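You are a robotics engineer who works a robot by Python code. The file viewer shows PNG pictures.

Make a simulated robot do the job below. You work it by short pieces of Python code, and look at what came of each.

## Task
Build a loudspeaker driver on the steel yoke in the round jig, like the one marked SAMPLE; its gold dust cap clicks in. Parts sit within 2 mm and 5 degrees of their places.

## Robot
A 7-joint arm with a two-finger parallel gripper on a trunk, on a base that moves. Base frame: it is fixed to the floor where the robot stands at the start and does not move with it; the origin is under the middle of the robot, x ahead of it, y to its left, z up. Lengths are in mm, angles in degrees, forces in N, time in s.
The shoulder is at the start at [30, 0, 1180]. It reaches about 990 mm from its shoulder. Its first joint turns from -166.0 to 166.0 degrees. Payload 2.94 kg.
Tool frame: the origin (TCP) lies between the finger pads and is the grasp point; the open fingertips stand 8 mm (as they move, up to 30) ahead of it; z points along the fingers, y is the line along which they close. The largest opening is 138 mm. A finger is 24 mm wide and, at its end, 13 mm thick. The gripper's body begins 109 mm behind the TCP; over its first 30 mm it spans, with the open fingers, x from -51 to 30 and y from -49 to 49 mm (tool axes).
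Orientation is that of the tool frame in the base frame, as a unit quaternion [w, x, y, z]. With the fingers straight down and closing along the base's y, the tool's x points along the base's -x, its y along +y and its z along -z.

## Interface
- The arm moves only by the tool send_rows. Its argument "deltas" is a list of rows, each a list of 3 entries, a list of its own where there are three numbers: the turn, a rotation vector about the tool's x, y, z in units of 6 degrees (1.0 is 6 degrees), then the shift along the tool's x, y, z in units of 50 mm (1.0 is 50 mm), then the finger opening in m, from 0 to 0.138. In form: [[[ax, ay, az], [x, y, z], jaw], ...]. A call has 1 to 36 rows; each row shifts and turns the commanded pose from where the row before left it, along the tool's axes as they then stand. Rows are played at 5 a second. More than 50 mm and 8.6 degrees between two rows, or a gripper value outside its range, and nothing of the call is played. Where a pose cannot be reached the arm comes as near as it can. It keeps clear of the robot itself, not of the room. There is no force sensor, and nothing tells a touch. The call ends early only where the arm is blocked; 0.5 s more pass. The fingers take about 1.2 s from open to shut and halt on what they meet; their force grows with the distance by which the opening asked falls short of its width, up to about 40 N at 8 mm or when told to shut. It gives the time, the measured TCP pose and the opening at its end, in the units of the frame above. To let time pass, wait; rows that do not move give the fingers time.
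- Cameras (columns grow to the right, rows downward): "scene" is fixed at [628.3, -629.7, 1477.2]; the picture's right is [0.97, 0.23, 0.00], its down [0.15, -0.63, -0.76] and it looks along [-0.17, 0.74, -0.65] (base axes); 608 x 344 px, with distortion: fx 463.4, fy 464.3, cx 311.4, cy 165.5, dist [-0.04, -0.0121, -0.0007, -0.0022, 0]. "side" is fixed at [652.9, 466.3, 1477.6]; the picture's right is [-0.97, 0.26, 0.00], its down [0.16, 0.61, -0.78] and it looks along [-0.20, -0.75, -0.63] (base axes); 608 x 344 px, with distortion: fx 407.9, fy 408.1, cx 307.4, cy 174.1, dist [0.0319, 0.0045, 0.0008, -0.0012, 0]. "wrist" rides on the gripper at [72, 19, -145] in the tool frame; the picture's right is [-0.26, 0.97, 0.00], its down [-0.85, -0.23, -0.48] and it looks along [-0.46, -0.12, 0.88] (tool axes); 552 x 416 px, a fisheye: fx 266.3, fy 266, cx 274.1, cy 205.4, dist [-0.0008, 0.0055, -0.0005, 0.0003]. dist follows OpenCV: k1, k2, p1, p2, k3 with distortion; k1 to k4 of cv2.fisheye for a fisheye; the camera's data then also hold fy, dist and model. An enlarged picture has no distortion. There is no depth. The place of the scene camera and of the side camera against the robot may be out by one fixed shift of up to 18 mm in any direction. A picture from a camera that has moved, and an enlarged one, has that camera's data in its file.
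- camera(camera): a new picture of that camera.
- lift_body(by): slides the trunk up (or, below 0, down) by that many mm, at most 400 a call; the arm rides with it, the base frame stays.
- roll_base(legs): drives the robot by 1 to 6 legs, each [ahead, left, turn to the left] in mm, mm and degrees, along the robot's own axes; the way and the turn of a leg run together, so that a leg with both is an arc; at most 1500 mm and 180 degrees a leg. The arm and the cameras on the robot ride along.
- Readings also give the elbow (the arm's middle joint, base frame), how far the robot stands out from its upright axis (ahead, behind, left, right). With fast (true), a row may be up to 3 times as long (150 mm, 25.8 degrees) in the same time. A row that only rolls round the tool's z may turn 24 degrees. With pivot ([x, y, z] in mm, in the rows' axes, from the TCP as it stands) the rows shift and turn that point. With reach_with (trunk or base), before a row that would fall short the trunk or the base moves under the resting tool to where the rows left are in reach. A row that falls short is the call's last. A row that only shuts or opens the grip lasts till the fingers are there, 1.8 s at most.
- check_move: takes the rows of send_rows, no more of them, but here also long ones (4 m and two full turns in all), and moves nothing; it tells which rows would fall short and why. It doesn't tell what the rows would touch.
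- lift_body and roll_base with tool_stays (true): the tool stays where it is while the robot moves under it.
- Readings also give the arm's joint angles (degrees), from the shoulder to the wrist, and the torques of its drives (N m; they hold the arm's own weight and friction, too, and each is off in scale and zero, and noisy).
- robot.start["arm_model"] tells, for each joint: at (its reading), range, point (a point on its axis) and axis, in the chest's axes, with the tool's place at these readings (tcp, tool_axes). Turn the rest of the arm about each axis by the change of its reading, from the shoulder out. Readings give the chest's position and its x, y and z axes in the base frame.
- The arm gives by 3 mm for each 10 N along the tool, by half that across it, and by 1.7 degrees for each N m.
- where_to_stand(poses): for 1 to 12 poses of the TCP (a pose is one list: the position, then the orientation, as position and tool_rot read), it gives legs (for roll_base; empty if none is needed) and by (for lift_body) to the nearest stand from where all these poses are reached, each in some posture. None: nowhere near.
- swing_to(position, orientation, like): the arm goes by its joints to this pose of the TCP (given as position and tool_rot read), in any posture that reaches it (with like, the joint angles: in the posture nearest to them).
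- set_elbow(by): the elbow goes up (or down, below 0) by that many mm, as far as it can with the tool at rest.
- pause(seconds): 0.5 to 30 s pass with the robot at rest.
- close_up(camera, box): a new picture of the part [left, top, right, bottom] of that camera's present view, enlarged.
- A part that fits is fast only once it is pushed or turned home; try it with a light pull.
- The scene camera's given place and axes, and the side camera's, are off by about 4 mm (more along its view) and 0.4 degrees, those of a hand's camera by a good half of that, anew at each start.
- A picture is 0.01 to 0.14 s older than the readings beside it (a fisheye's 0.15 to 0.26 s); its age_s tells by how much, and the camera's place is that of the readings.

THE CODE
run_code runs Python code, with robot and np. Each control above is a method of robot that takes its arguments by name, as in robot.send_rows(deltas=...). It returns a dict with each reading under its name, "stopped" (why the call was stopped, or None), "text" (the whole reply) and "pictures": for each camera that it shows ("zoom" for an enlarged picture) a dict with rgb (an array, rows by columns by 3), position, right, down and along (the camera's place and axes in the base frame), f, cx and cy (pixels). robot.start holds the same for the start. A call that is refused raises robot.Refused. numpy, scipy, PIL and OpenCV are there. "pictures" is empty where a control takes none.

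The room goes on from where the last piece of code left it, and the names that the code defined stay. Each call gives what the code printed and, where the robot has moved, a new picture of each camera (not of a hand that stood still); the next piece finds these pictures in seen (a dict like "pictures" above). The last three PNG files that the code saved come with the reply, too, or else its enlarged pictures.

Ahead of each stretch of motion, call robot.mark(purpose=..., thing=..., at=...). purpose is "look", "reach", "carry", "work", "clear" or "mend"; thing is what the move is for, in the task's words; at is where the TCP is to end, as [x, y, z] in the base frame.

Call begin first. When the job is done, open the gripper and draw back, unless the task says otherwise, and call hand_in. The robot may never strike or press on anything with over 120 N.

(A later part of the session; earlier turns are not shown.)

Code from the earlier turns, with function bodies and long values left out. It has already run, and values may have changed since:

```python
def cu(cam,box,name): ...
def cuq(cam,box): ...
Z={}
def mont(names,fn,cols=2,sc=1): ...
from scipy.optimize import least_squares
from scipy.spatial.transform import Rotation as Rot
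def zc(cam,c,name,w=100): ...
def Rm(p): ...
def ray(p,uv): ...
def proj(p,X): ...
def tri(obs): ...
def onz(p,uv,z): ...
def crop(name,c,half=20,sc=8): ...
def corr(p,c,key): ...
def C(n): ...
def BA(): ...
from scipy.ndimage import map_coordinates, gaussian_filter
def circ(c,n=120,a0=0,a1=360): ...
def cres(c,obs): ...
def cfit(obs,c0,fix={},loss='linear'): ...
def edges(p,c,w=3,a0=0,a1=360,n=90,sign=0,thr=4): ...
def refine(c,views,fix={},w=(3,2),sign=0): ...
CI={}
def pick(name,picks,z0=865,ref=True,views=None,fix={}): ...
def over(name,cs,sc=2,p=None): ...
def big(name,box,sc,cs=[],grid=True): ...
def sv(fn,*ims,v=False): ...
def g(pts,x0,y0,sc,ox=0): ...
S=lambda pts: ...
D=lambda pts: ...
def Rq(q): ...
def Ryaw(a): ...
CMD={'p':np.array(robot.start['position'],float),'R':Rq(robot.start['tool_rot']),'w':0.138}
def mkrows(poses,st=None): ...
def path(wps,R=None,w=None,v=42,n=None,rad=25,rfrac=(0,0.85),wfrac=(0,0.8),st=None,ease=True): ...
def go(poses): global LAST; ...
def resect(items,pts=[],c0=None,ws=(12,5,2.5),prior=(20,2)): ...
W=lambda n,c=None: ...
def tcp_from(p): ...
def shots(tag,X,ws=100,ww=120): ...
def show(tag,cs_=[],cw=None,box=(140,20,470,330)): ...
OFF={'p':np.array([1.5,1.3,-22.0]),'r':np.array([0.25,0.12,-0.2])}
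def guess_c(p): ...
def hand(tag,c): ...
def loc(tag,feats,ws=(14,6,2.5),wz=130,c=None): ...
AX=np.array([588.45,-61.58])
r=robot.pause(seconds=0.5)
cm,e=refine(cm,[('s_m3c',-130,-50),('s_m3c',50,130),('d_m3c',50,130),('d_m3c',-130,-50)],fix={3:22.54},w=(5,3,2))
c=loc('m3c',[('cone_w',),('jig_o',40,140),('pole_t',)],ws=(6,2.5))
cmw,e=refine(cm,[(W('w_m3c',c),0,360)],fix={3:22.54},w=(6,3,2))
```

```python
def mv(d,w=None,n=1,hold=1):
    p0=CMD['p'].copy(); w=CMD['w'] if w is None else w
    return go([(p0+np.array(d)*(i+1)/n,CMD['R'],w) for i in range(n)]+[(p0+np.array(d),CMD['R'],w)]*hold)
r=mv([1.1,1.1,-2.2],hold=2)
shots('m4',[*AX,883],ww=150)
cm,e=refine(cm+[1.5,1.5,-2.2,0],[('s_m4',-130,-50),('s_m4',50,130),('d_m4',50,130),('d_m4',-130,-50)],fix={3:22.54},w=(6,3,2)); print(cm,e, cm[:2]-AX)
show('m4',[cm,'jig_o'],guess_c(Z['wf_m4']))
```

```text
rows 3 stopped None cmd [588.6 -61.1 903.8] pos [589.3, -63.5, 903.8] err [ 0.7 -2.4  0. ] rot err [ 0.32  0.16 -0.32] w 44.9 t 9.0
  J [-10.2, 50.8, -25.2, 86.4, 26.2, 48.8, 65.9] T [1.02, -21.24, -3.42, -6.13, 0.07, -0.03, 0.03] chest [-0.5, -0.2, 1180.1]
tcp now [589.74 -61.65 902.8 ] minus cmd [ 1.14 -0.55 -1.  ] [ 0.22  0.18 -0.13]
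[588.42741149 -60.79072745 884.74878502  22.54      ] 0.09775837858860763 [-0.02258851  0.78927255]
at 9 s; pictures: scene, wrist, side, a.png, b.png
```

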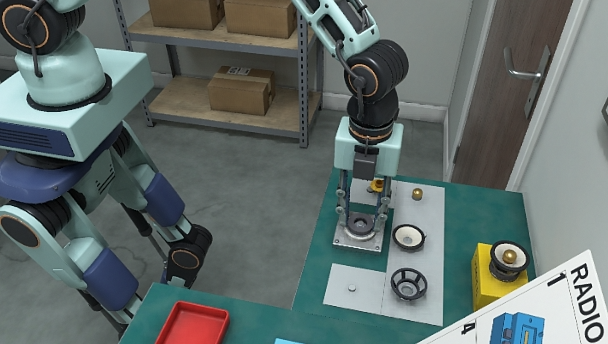

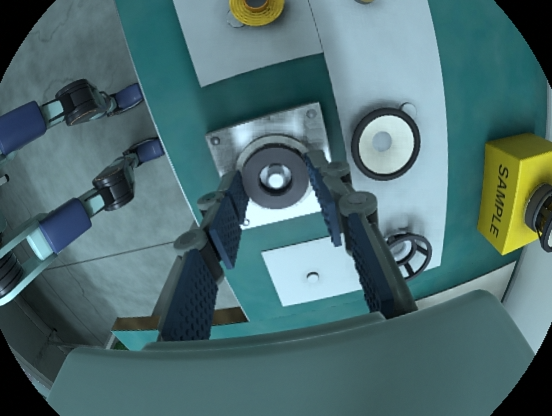

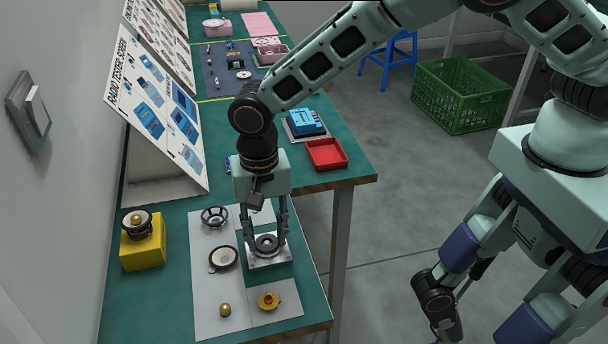

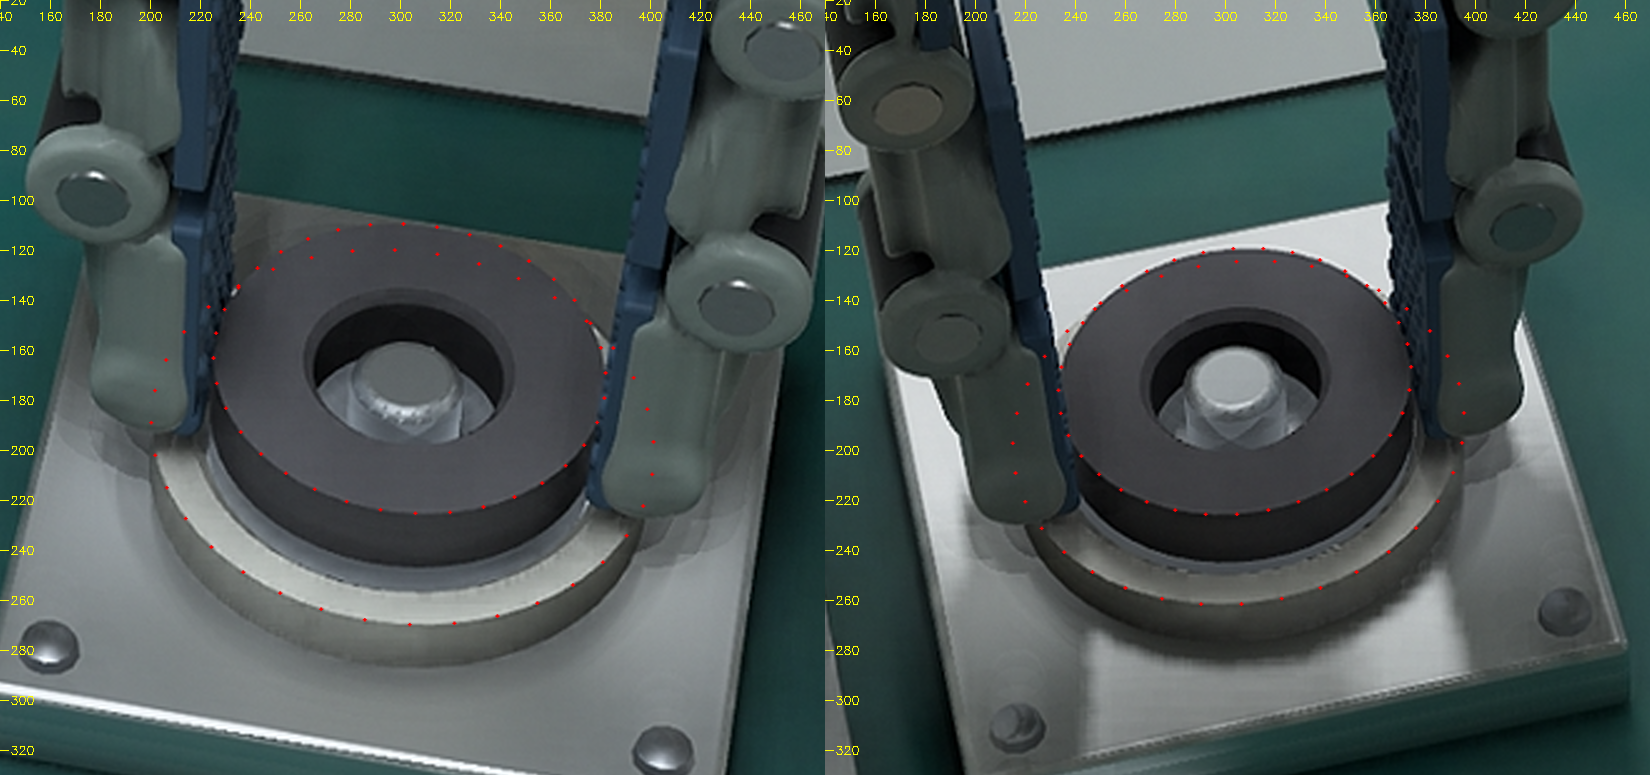

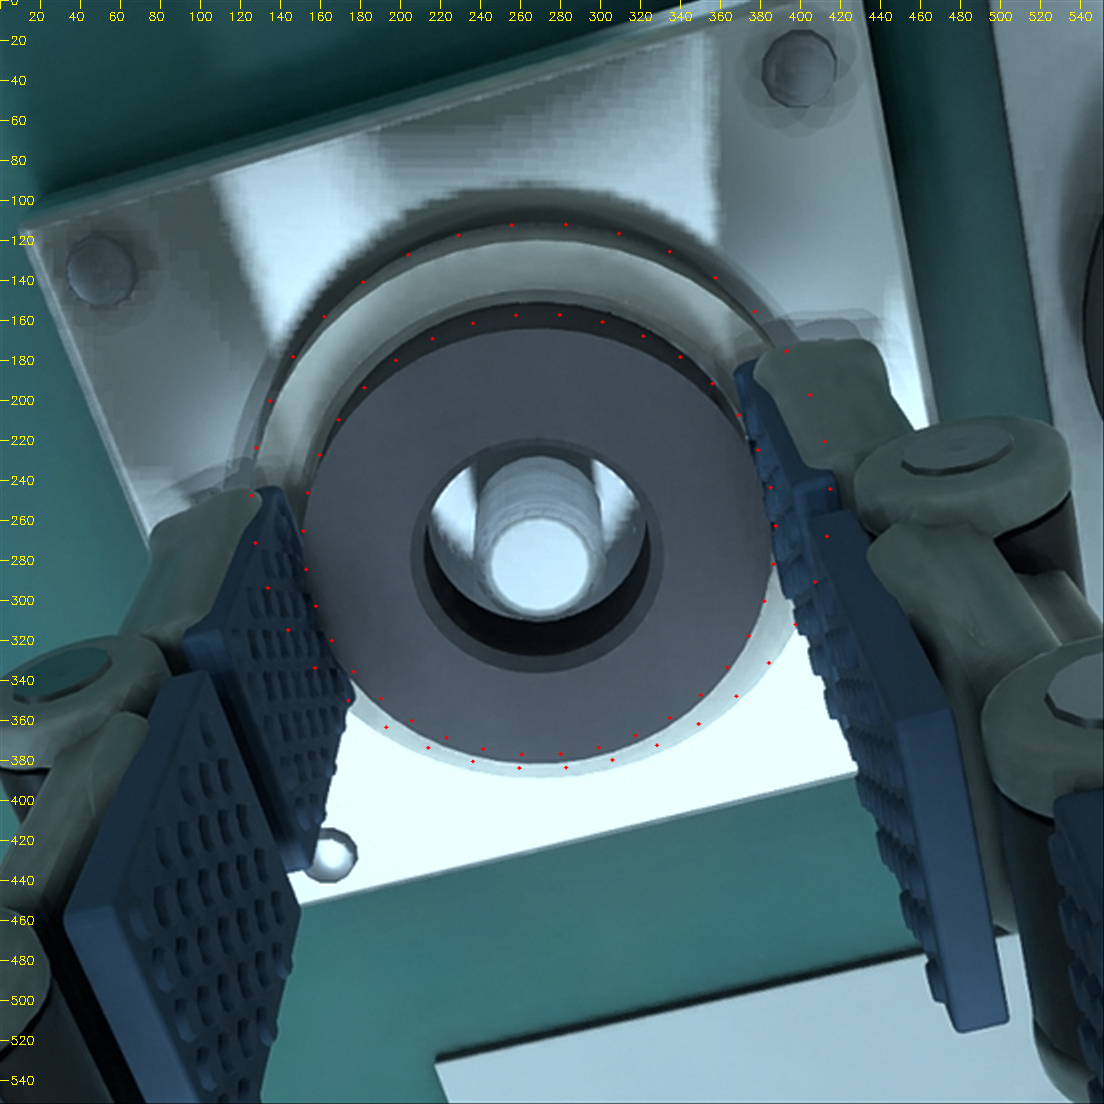

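```python
r=mv([0,-0.3,-4.3],n=2,hold=1)
shots('m5',[*AX,881],ww=150)
cm,e=refine(np.r_[AX,880.9,22.54],[('s_m5',-130,-50),('s_m5',50,130),('d_m5',50,130),('d_m5',-130,-50)],fix={3:22.54},w=(4,3,2)); print(cm,e, cm[:2]-AX)
show('m5',[cm,'jig_o'],guess_c(Z['wf_m5']))
```

```text
rows 3 stopped None cmd [588.6 -61.4 899.5] pos [591.0, -63.9, 901.1] err [ 2.4 -2.5  1.6] rot err [ 0.16  0.   -0.32] w 44.9 t 9.7
  J [-10.2, 51.0, -25.1, 86.5, 26.4, 48.4, 65.9] T [-1.01, -20.14, -2.54, -5.69, 0.34, 0.18, 0.09] chest [-0.7, -0.4, 1180.2]
tcp now [591.12 -61.63 899.53] minus cmd [ 2.52 -0.23  0.03] [ 0.22 -0.   -0.2 ]
[588.37010987 -61.33914886 881.8752421   22.54      ] 0.302098317986662 [-0.07989013  0.24085114]
at 10 s; pictures: scene, wrist, side, a.png, b.png
```

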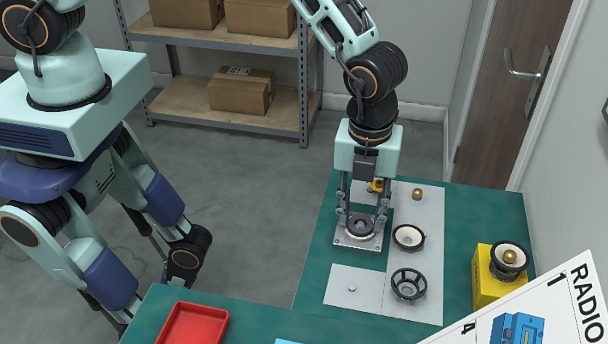

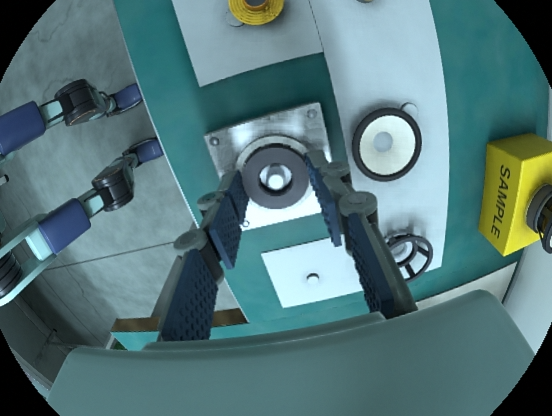

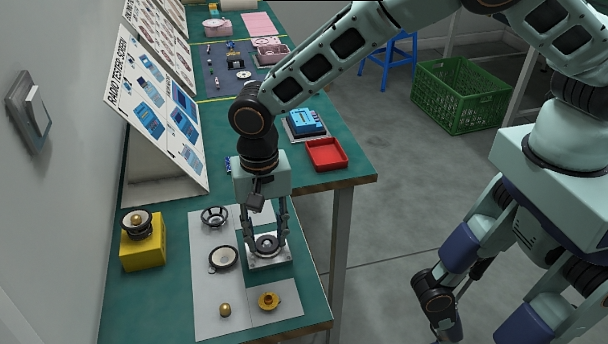

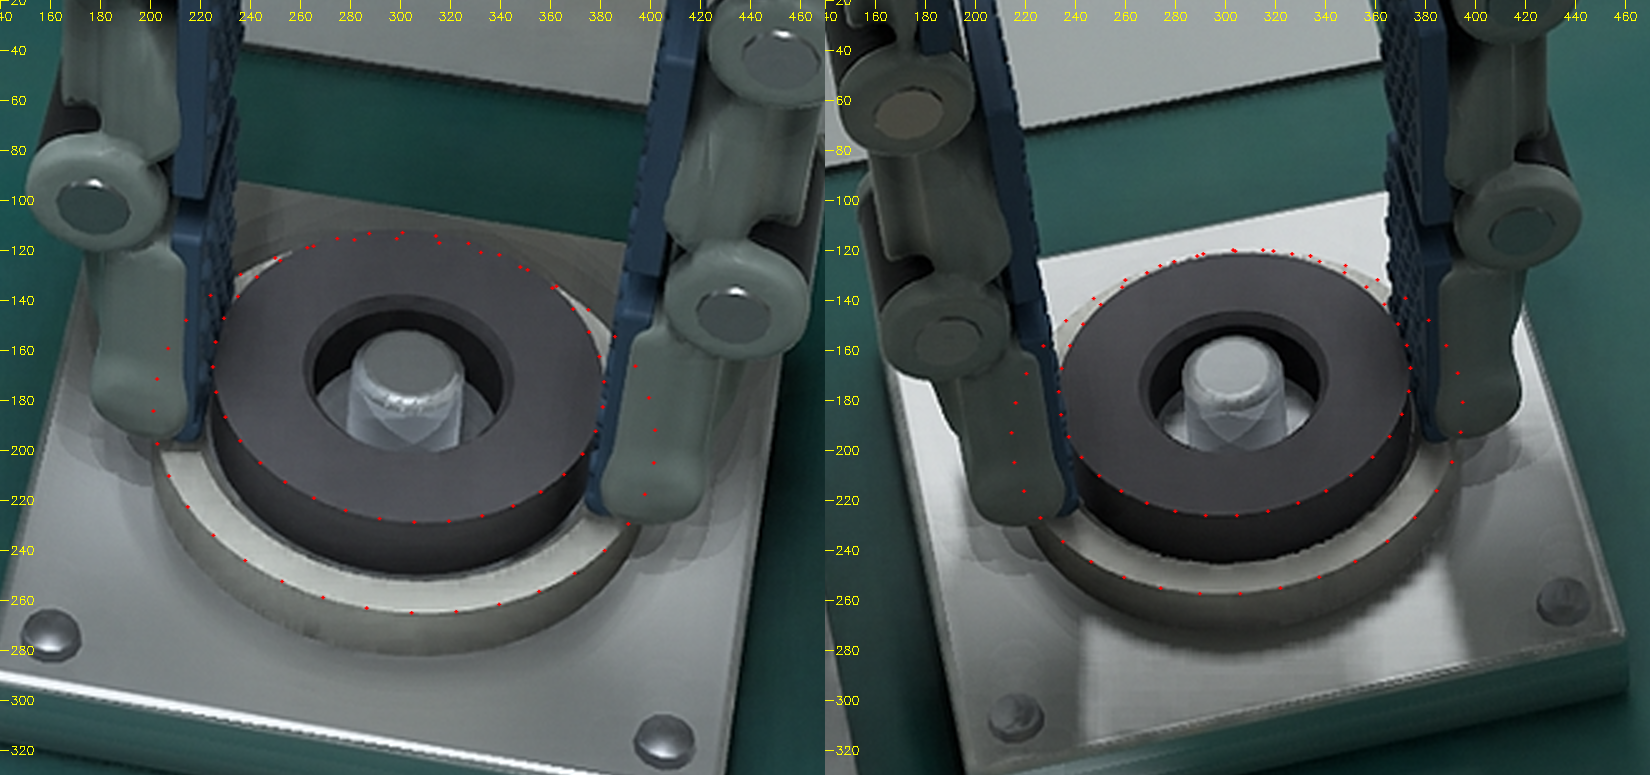

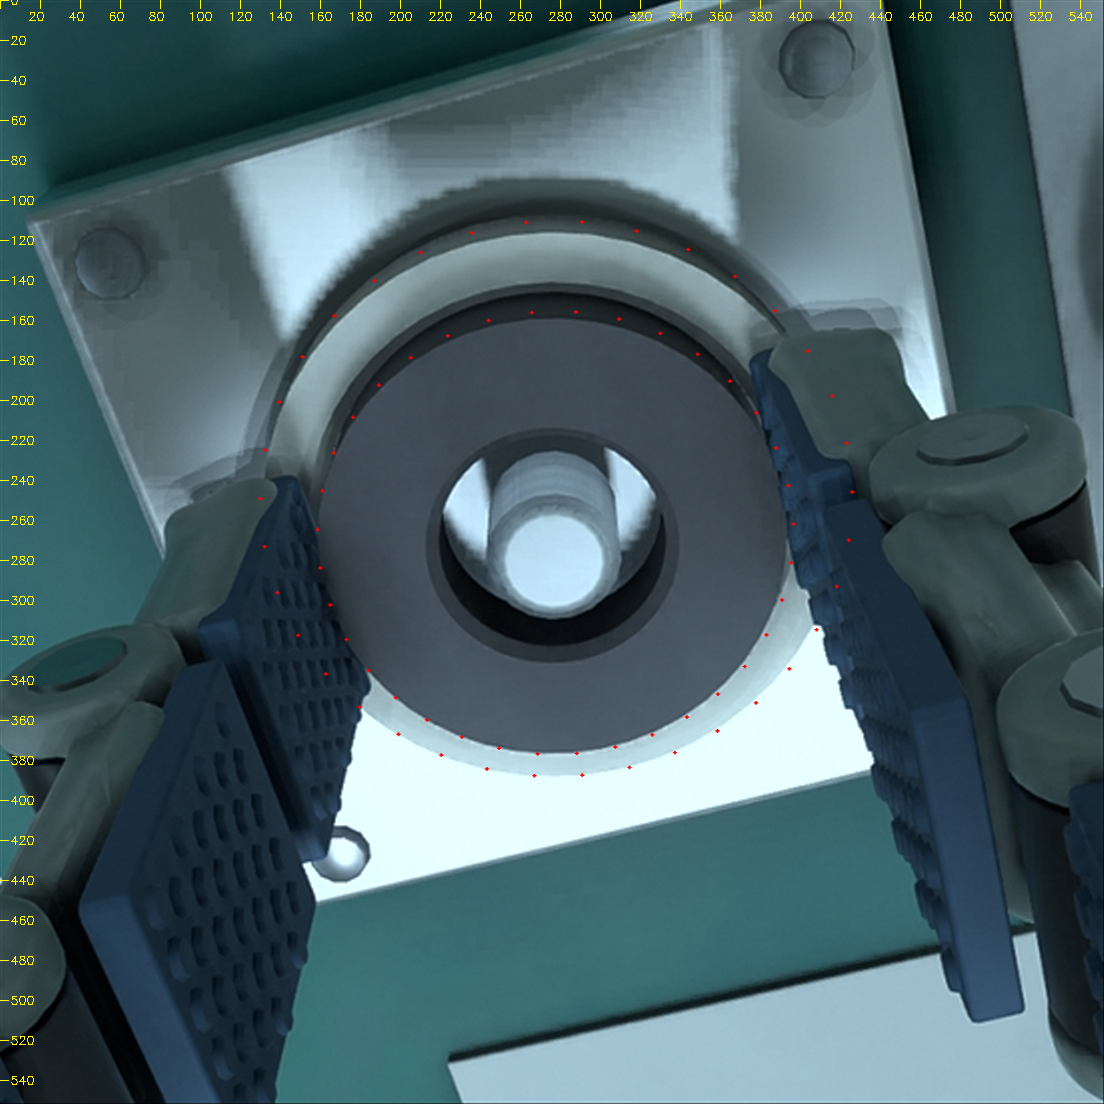

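```python
def circ(c,n=120,a0=0,a1=360):
    t=np.radians(np.linspace(a0,a1,n,endpoint=False)); P=np.c_[c[3]*np.cos(t),c[3]*np.sin(t),np.zeros(n)]
    if len(c)>4: P=Rot.from_rotvec([c[4],c[5],0],degrees=True).apply(P)
    return P+np.array(c[:3])
def cfit(obs,c0,fix={},loss='linear'):
    c0=np.array(c0,float)
    for k,v in fix.items(): c0[k]=v
    fr=[i for i in range(len(c0)) if i not in fix]; b=c0.copy()
    def f(x):
        c=b.copy();c[fr]+=x;return cres(c,obs)
    s=least_squares(f,np.zeros(len(fr)),loss=loss,f_scale=0.5,diff_step=None,jac='3-point')
    c0[fr]+=s.x; return c0,np.median(np.abs(s.fun))
def edges(p,c,w=3,a0=0,a1=360,n=90,sign=0,thr=4):
    im=gaussian_filter(p['rgb'].astype(float),(0.8,0.8,0))
    P=proj(p,circ(c,n,a0,a1)); P2=proj(p,circ(c,n,a0+0.5,a1+0.5)); T=P2-P;T/=np.linalg.norm(T,axis=1)[:,None]
    c2=np.array(c,float);c2[3]+=0.1
    N=np.c_[T[:,1],-T[:,0]]; Po=proj(p,circ(c2,n,a0,a1)); N*=np.sign(((Po-P)*N).sum(1))[:,None]
    s=np.arange(-w-0.5,w+0.51,0.25); out=[]
    for q,nn in zip(P,N):
        xy=q+s[:,None]*nn
        if xy.min()<1 or xy[:,0].max()>im.shape[1]-2 or xy[:,1].max()>im.shape[0]-2: continue
        v=np.stack([map_coordinates(im[...,k],[xy[:,1],xy[:,0]],order=1) for k in range(3)],1)
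        g=(v[4:]-v[:-4]); m=np.linalg.norm(g,axis=1)/1.73 if sign==0 else sign*g.mean(1)
        j=m.argmax()
        if 0<j<len(m)-1 and m[j]>thr:
            ww=np.clip(m[max(j-4,0):j+5]-0.7*m[j],0,None); jj=(np.arange(max(j-4,0),min(j+5,len(m)))*ww).sum()/ww.sum()
            out.append(q+(s[2]+jj*0.25)*nn)
    return np.array(out)
np.set_printoptions(precision=2,suppress=True)
def SD(tag,h=55): return [(k+'_'+tag,a-h,a+h) for k in 'sd' for a in(90,-90)]
print(refine(np.r_[cm,0,0],SD('m5'),fix={3:22.54},w=(2,2)))
print(refine(np.r_[588.43,-60.79,884.75,22.54,0,0],SD('m4'),fix={3:22.54},w=(2,2)))
r=mv([0,-0.6,-1.0],hold=1)
shots('m6',[*AX,881],ww=150)
cm,e=refine(np.r_[AX,881.2,22.54,0,0],SD('m6'),fix={3:22.54},w=(4,3,2)); print(cm,e, cm[:2]-AX)
```

```text
(array([588.5 , -61.16, 881.94,  22.54,   0.78,  -0.35]), np.float64(0.07389865557051864))
(array([588.44, -60.77, 884.77,  22.54,   0.19,  -0.16]), np.float64(0.06034845888351213))
rows 2 stopped None cmd [588.6 -62.  898.5] pos [591.1, -63.9, 900.8] err [ 2.5 -1.9  2.3] rot err [ 0.16  0.   -0.32] w 44.9 t 10.2
  J [-10.2, 51.1, -25.1, 86.4, 26.4, 48.4, 65.9] T [-0.28, -18.59, -2.5, -5.53, 0.19, 0.04, 0.14] chest [-1.0, -0.2, 1180.2]
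tcp now [591.13 -61.65 899.35] minus cmd [2.53 0.35 0.85] [ 0.21  0.02 -0.16]
[588.44 -61.33 881.51  22.54   1.91  -0.42] 0.07774216324355876 [-0.01  0.25]
at 10 s; pictures: scene, wrist, side, 097_zoom.png, 098_zoom.png, 100_zoom.png
```

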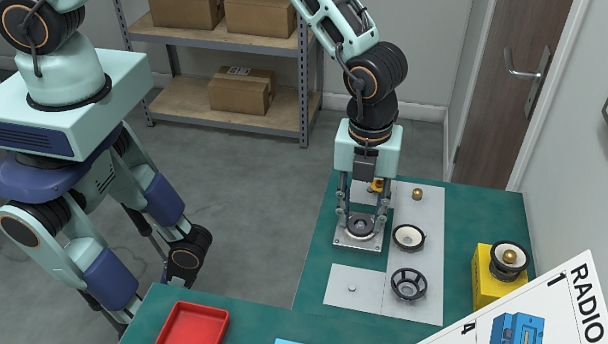

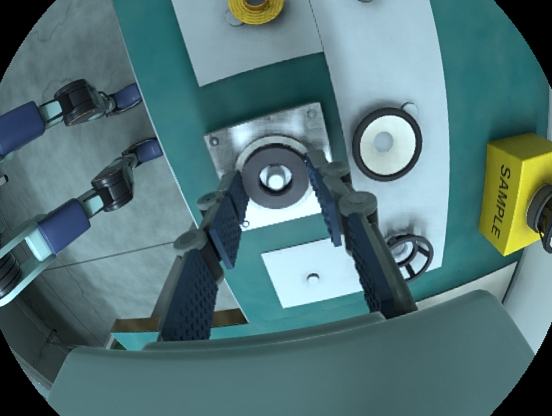

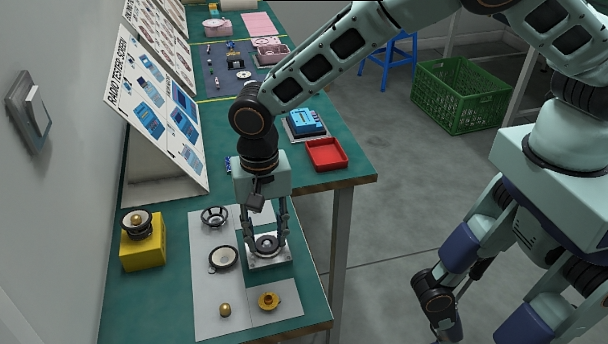

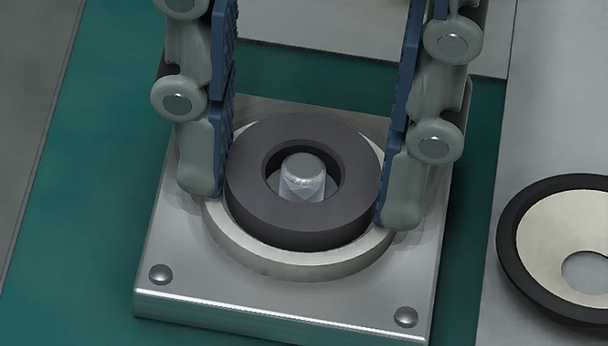

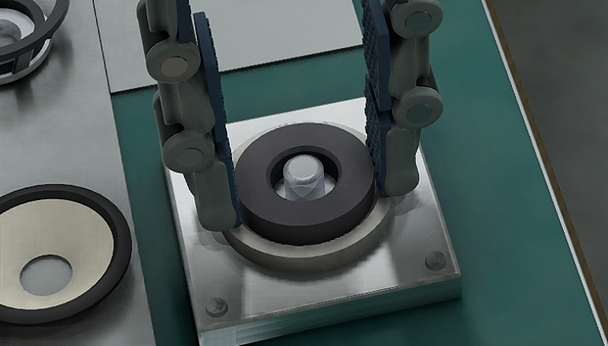

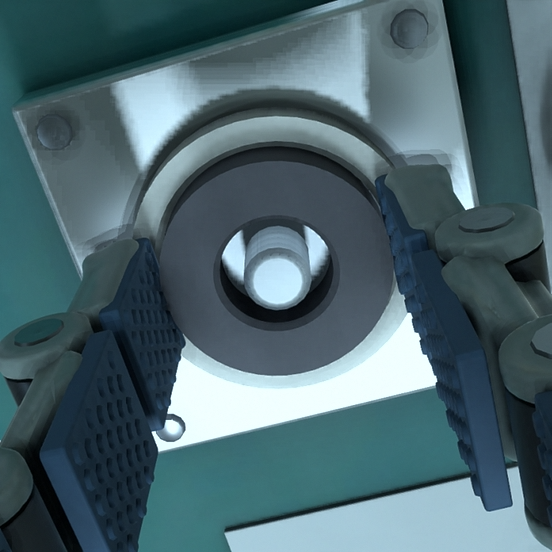

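```python
robot.mark(purpose='clear',thing='magnet ring',at=[588.6,-62,912])
p=CMD['p'].copy();R=CMD['R']
r=go([(p,R,0.054),(p+[0,0,5],R,0.058),(p+[0,0,14],R,0.062)])
shots('m7',[*AX,881],ww=150)
cm,e=refine(np.r_[AX,880.9,22.54,0,0],SD('m7'),fix={3:22.54},w=(4,3,2)); print(cm,e, cm[:2]-AX)
show('m7',[cm,'jig_o'],guess_c(Z['wf_m7']))
```

```text
rows 3 stopped None cmd [588.6 -62.  912.5] pos [589.9, -62.4, 914.3] err [ 1.3 -0.4  1.8] rot err [ 0.16  0.   -0.32] w 62.2 t 11.5
  J [-10.6, 49.7, -25.6, 86.6, 25.8, 49.6, 66.2] T [1.0, -20.12, -3.84, -6.78, -0.04, 0.15, 0.02] chest [-0.4, -0.2, 1180.1]
tcp now [591.39 -61.97 911.41] minus cmd [ 2.79  0.03 -1.09] [ 0.15 -0.02 -0.03]
[588.25 -61.4  880.86  22.54   0.02  -0.1 ] 0.10622005353340408 [-0.2   0.18]
at 12 s; pictures: scene, wrist, side, a.png, b.png
```

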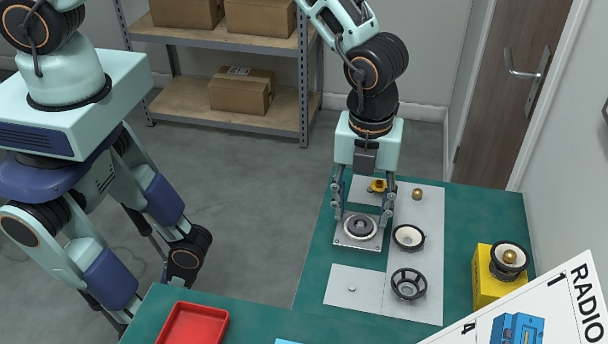

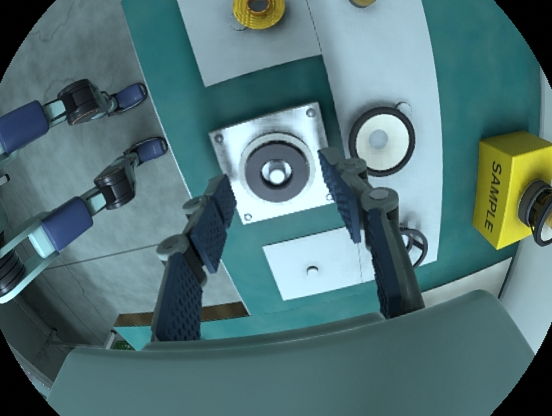

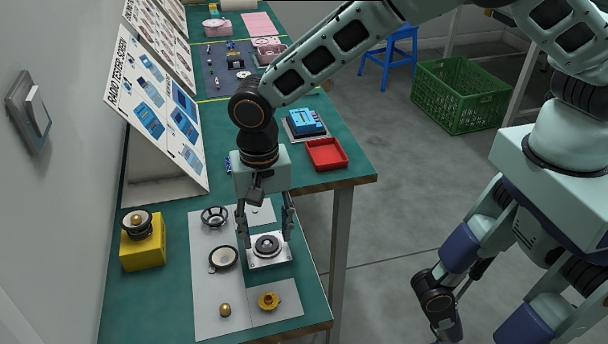

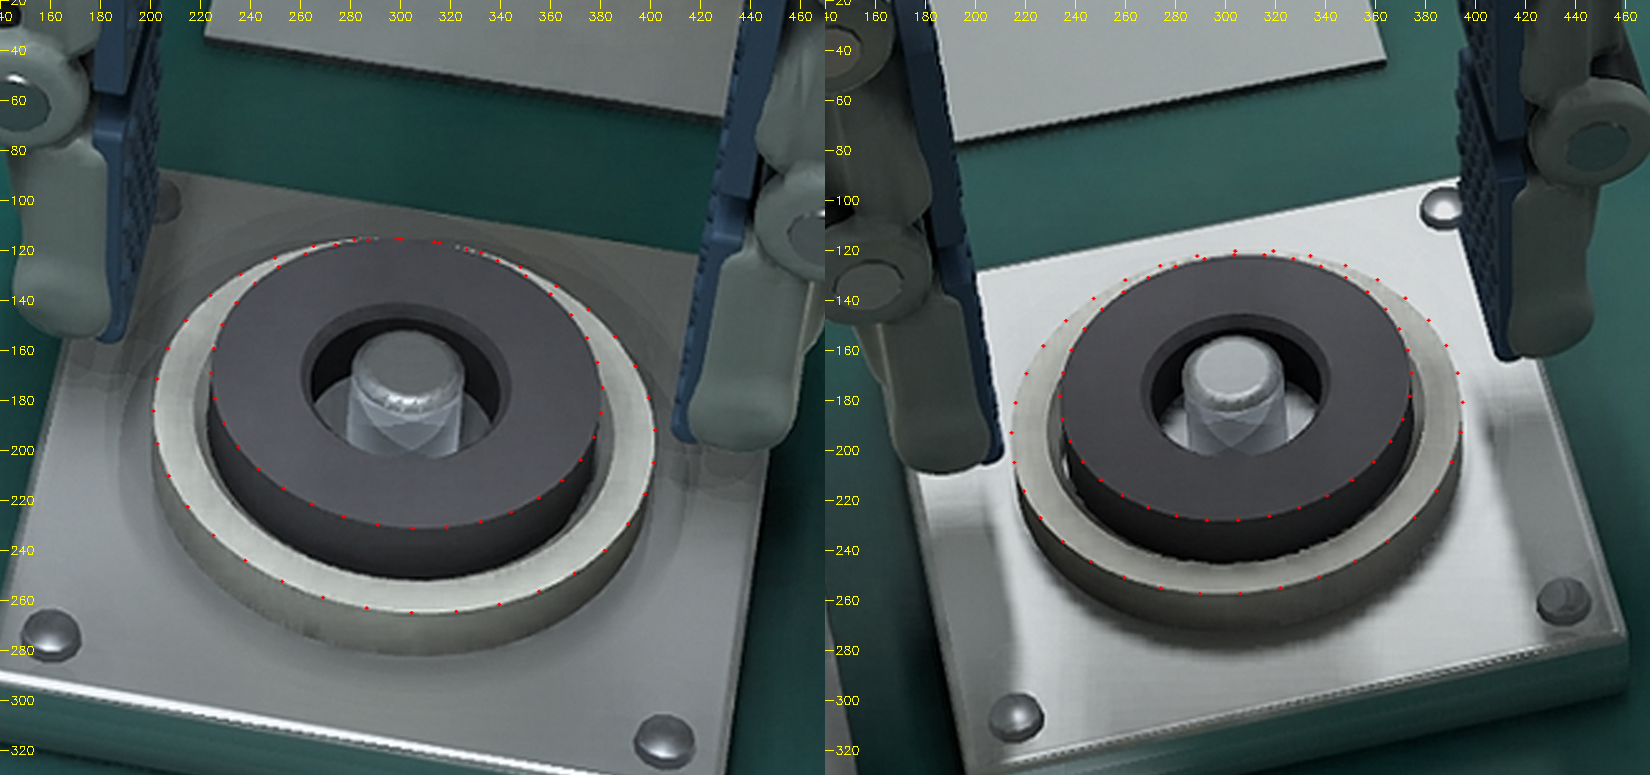

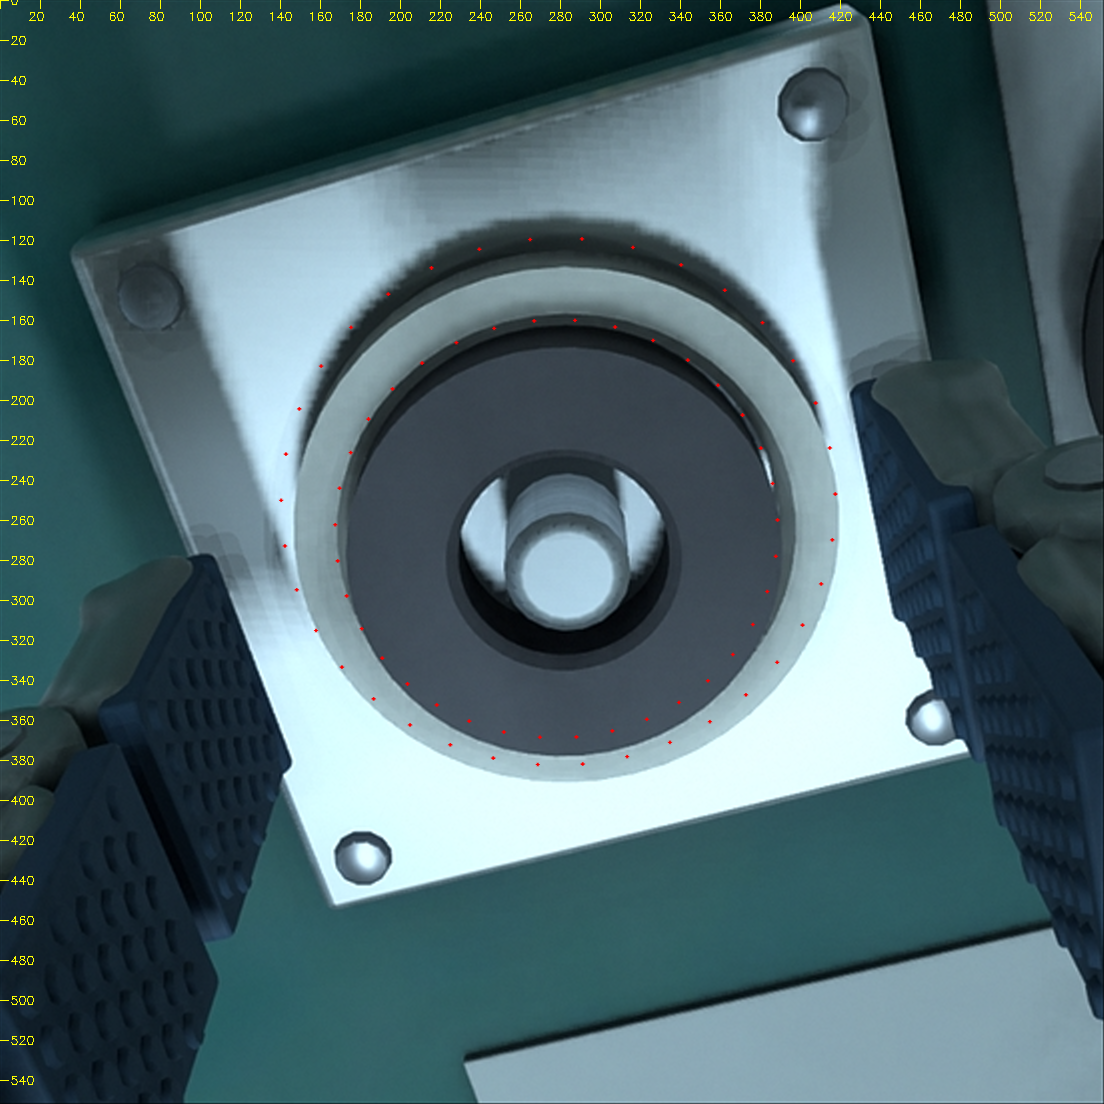

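```python
CI['mag']=cm[:4].copy(); MAG=cm[:2].copy()
B=lambda pts:[(u/2,v/2) for u,v in pts]; Bd=lambda pts:[(u/2,(v-692)/2) for u,v in pts]
bo,e=refine([680.2,-167.4,882.0,28.5],[('s_bask',30,150),('d_bask',-150,-30),('s_bask',-15,15),('s_bask',165,195),('w_bask',-90,90),],w=(2,1.5)); print('rim out',bo,e)
bo,e=refine([680.2,-167.4,882.0,28.5],[('s_bask',20,160),('d_bask',-160,-20)],w=(2,1.5)); print('rim out',bo,e)
CI['bask_o']=bo
pick('b_seat_o',{'s_bask':B([(456,385),(580,274),(745,420),(680,303)]),'d_bask':Bd([(420,1110),(540,1015),(633,1075),(470,1040)])},z0=868,ref=False)
pick('b_seat_i',{'s_bask':B([(485,385),(585,296),(717,410),(680,330)]),'d_bask':Bd([(441,1100),(540,1030),(615,1080),(475,1052)])},z0=868,ref=False)
pick('b_hole',{'s_bask':B([(524,405),(590,351),(671,420),(605,478)]),'d_bask':Bd([(473,1112),(535,1070),(586,1102),(495,1083)])},z0=863,ref=False)
pick('b_plate',{'s_bask':B([(446,450),(500,520),(610,562),(700,540)]),'d_bask':Bd([(425,1165),(470,1197),(530,1204),(610,1178),(646,1125)])},z0=860,ref=False)
for n,pts,z,cen in(('s_bask',B([(547,185),(740,245)]),879.3,bo),('d_bask',Bd([(447,963),(597,953)]),879.3,bo),('s_bask',B([(549,275),(700,320)]),868,bo),('d_samp',D([(1210,522)]),922,CI['S_w']),('s_samp',S([(395,638)]),922,CI['S_w'])):
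    for uv in pts:
        X=onz(C(n),uv,z)-cen[:3]; print(n,np.degrees(np.arctan2(X[1],X[0])).round(1),(np.degrees(np.arctan2(X[1],X[0]))%60).round(1),np.hypot(*X[:2]).round(1))
sv('a.png',big('s_bask',(180,60,440,300),3,['bask_o','b_seat_o','b_hole','b_plate']),big('d_bask',(160,100,360,280),4,['bask_o','b_seat_o','b_hole','b_plate']))
```

```text
rim out [ 680.1  -167.44  882.04   28.52] 0.15029121182422991
rim out [ 680.15 -167.37  882.05   28.48] 0.16257940946842633
b_seat_o pick [ 680.  -166.9  867.3   18.6] ref [ 680.04 -166.95  867.28   18.6 ] dia 37.2 0.78
b_seat_i pick [ 680.  -166.9  867.4   15. ] ref [ 680.02 -166.9   867.41   15.02] dia 30.0 0.69
b_hole pick [ 680.3 -167.3  862.8    9.7] ref [ 680.3  -167.3   862.81    9.69] dia 19.4 0.33
b_plate pick [ 680.1 -167.5  859.4   20. ] ref [ 680.08 -167.48  859.44   19.96] dia 39.9 0.36
s_bask 114.3 54.3 24.8
s_bask 50.5 50.5 24.1
d_bask -66.4 53.6 25.1
d_bask -130.0 50.0 24.4
s_bask 115.6 55.6 18.6
s_bask 49.4 49.4 18.4
d_samp 87.0 27.0 18.8
s_samp -87.3 32.7 19.3
at 12 s; pictures: a.png
```

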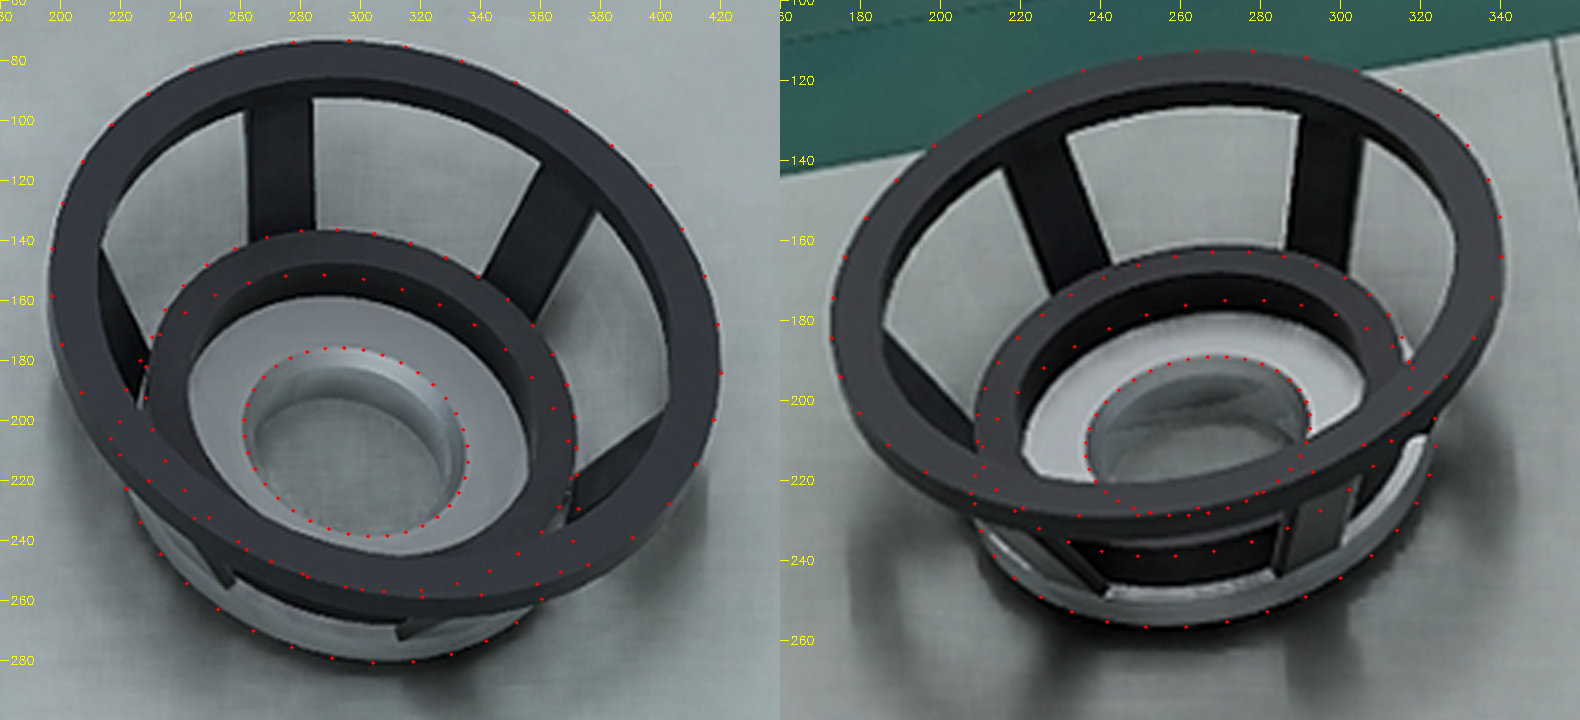

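```python
robot.mark(purpose='reach',thing='basket',at=[679.8,-167.2,897.5])
ps=path([[588.6,-62,935],[679.8,-167.2,935],[679.8,-167.2,897.5]],Ryaw(-68),0.067,v=32,rad=25,rfrac=(0.15,0.75),wfrac=(0,0.5))
r=go(ps+[ps[-1]])
shots('b1',[680.1,-167.4,875],ww=170)
OFF['p']=np.array([0.5,0,-22.3])
show('b1',['bask_o'],guess_c(Z['wf_b1']))
```

```text
rows 9 stopped None cmd [ 679.8 -167.2  897.5] pos [679.8, -166.2, 897.7] err [0.  1.  0.2] rot err [ 0.06  0.1  -0.14] w 67.4 t 13.7
  J [6.1, 67.8, -20.4, 49.8, 20.8, 65.4, 45.1] T [0.5, -24.88, -2.61, -6.92, 0.07, 0.0, 0.03] chest [-0.5, -0.2, 1180.1]
tcp now [ 679.41 -164.8   896.23] minus cmd [-0.39  2.4  -1.27] [ 0.11  0.27 -0.03]
at 14 s; pictures: scene, wrist, side, a.png, b.png
```

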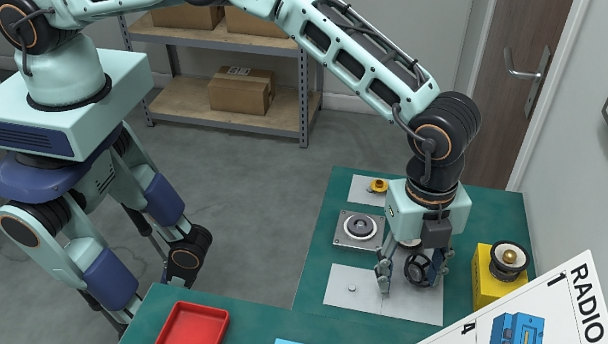

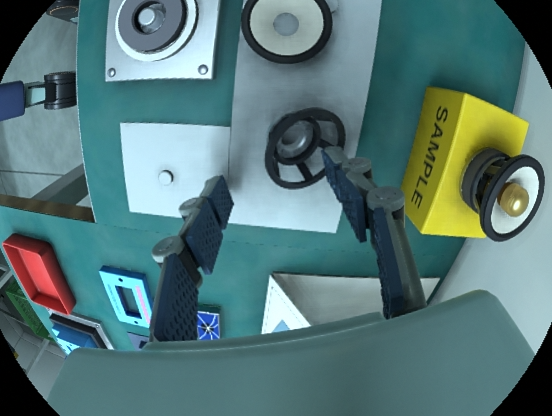

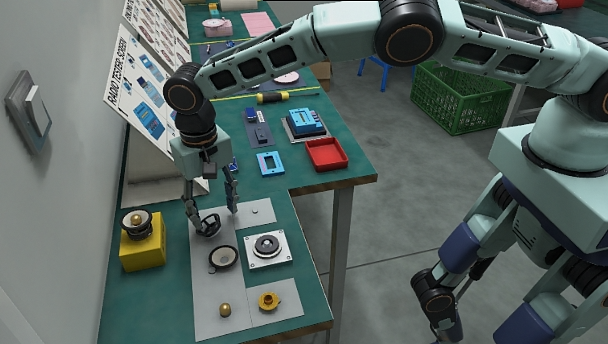

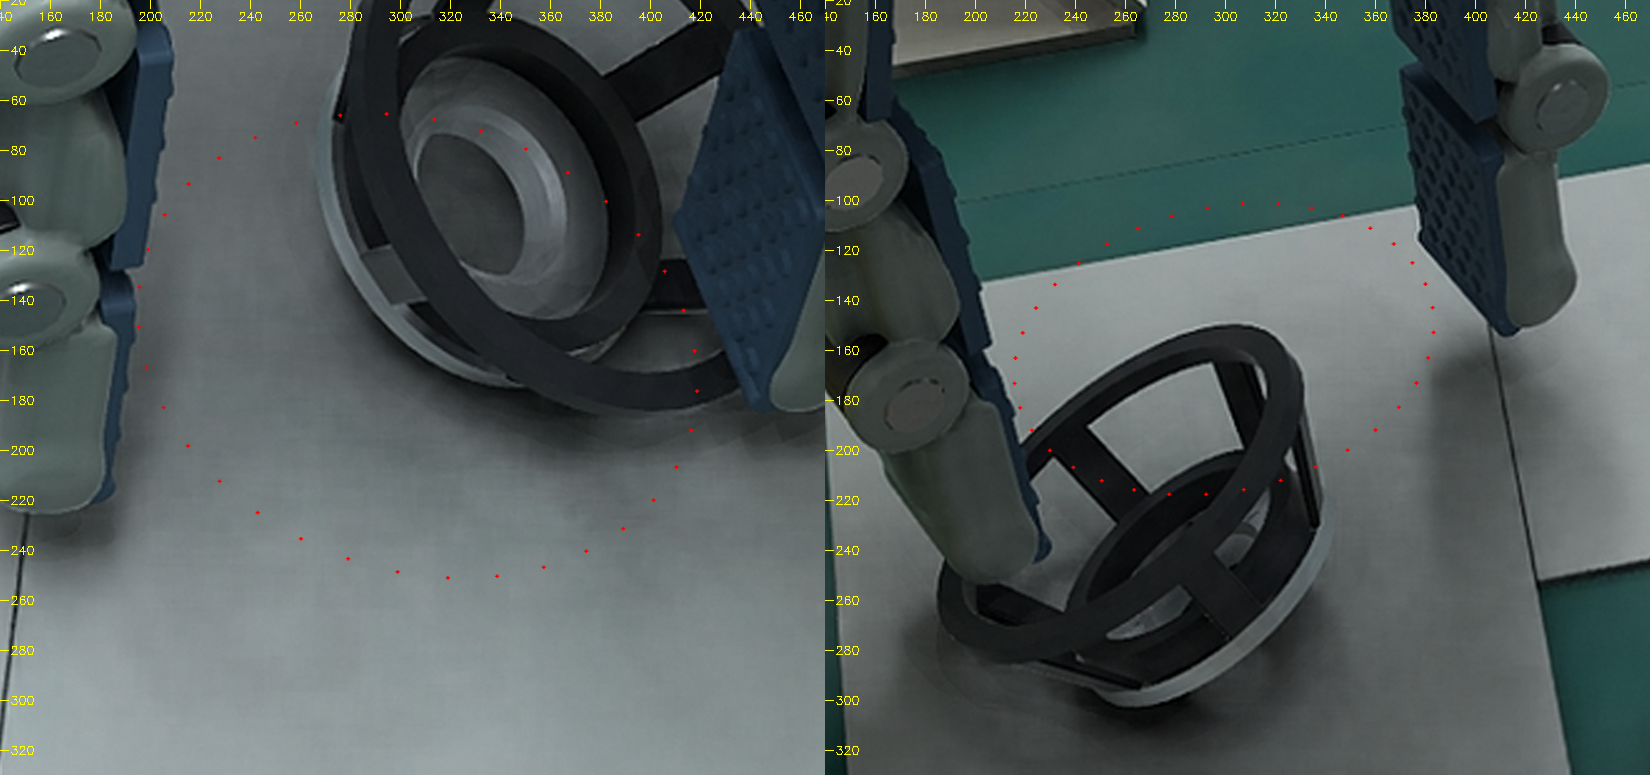

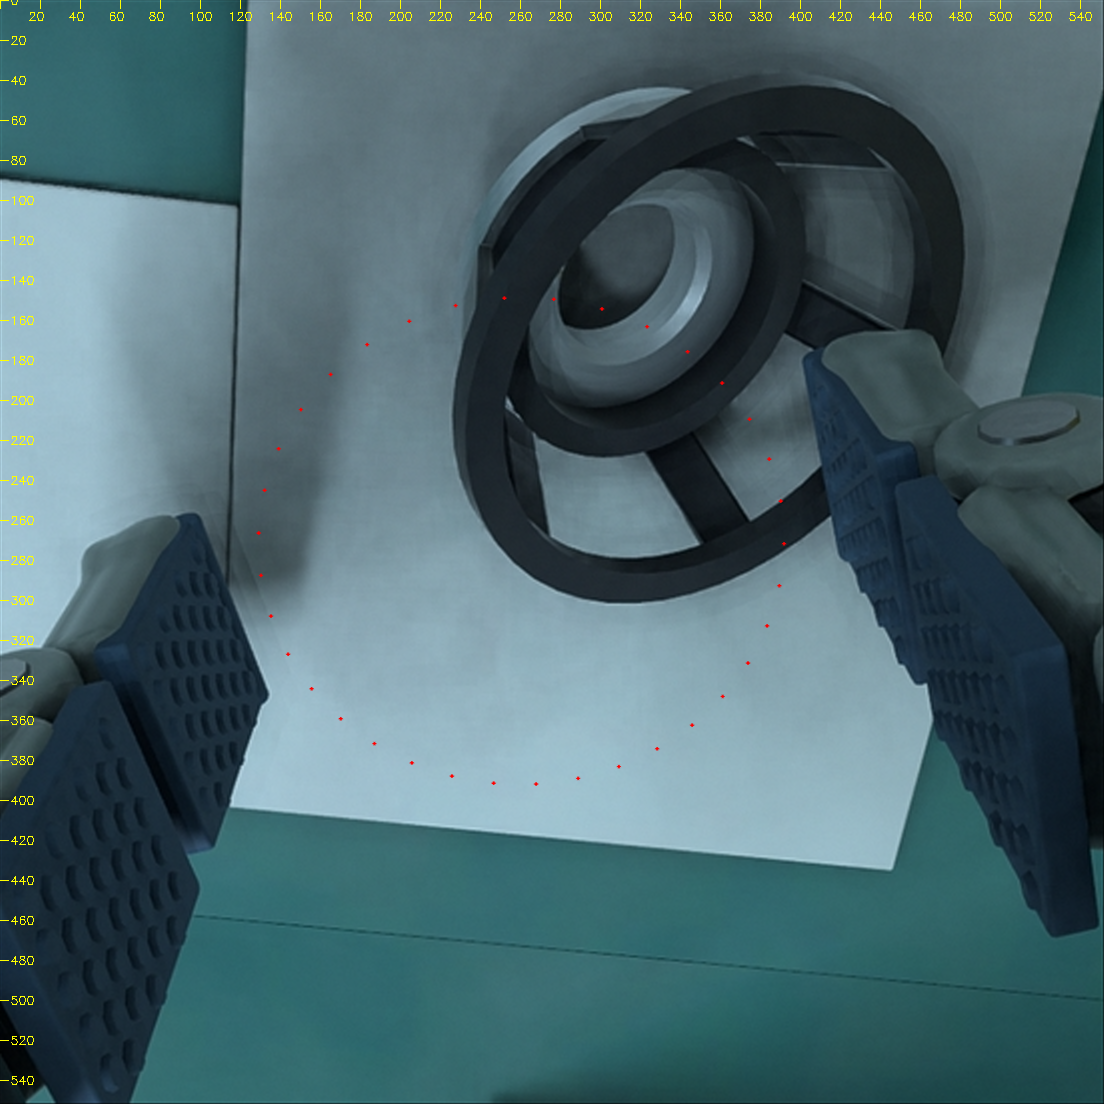

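```python
for p_,R_,w_ in ps: print(p_,round(w_,4))
shots('b1b',[695,-158,872],ww=170)
c=loc('b1',[('cone_w',),('jig_o',),('mag',),('stud1',)],ws=(14,6,2.5))
sv('a.png',big('s_b1b',(120,20,480,330),2.3),big('d_b1b',(120,20,480,330),2.3))
sv('b.png',big(W('w_b1b',c),(0,0,552,552),2,['bask_o']))
```

```text
[588.75 -62.17 925.75] 0.067
[600.72 -75.99 934.75] 0.067
[618.65 -96.66 935.  ] 0.067
[ 638.42 -119.47  935.  ] 0.067
[ 658.19 -142.27  935.  ] 0.067
[ 675.54 -162.29  930.42] 0.067
[ 679.8  -167.2   910.77] 0.067
[ 679.8 -167.2  897.5] 0.067
tcp now [ 679.41 -164.8   896.23] minus cmd [-0.39  2.4  -1.27] [ 0.11  0.27 -0.03]
resect [-1.41  2.06  3.23 -0.13  0.12  0.21] med 0.24
tip60 centre [ 679.44 -164.97  874.16] minus cmd [ -0.36   2.23 -23.34] rot [0.12 0.46 0.02]
at 14 s; pictures: c.png, a.png, b.png
```

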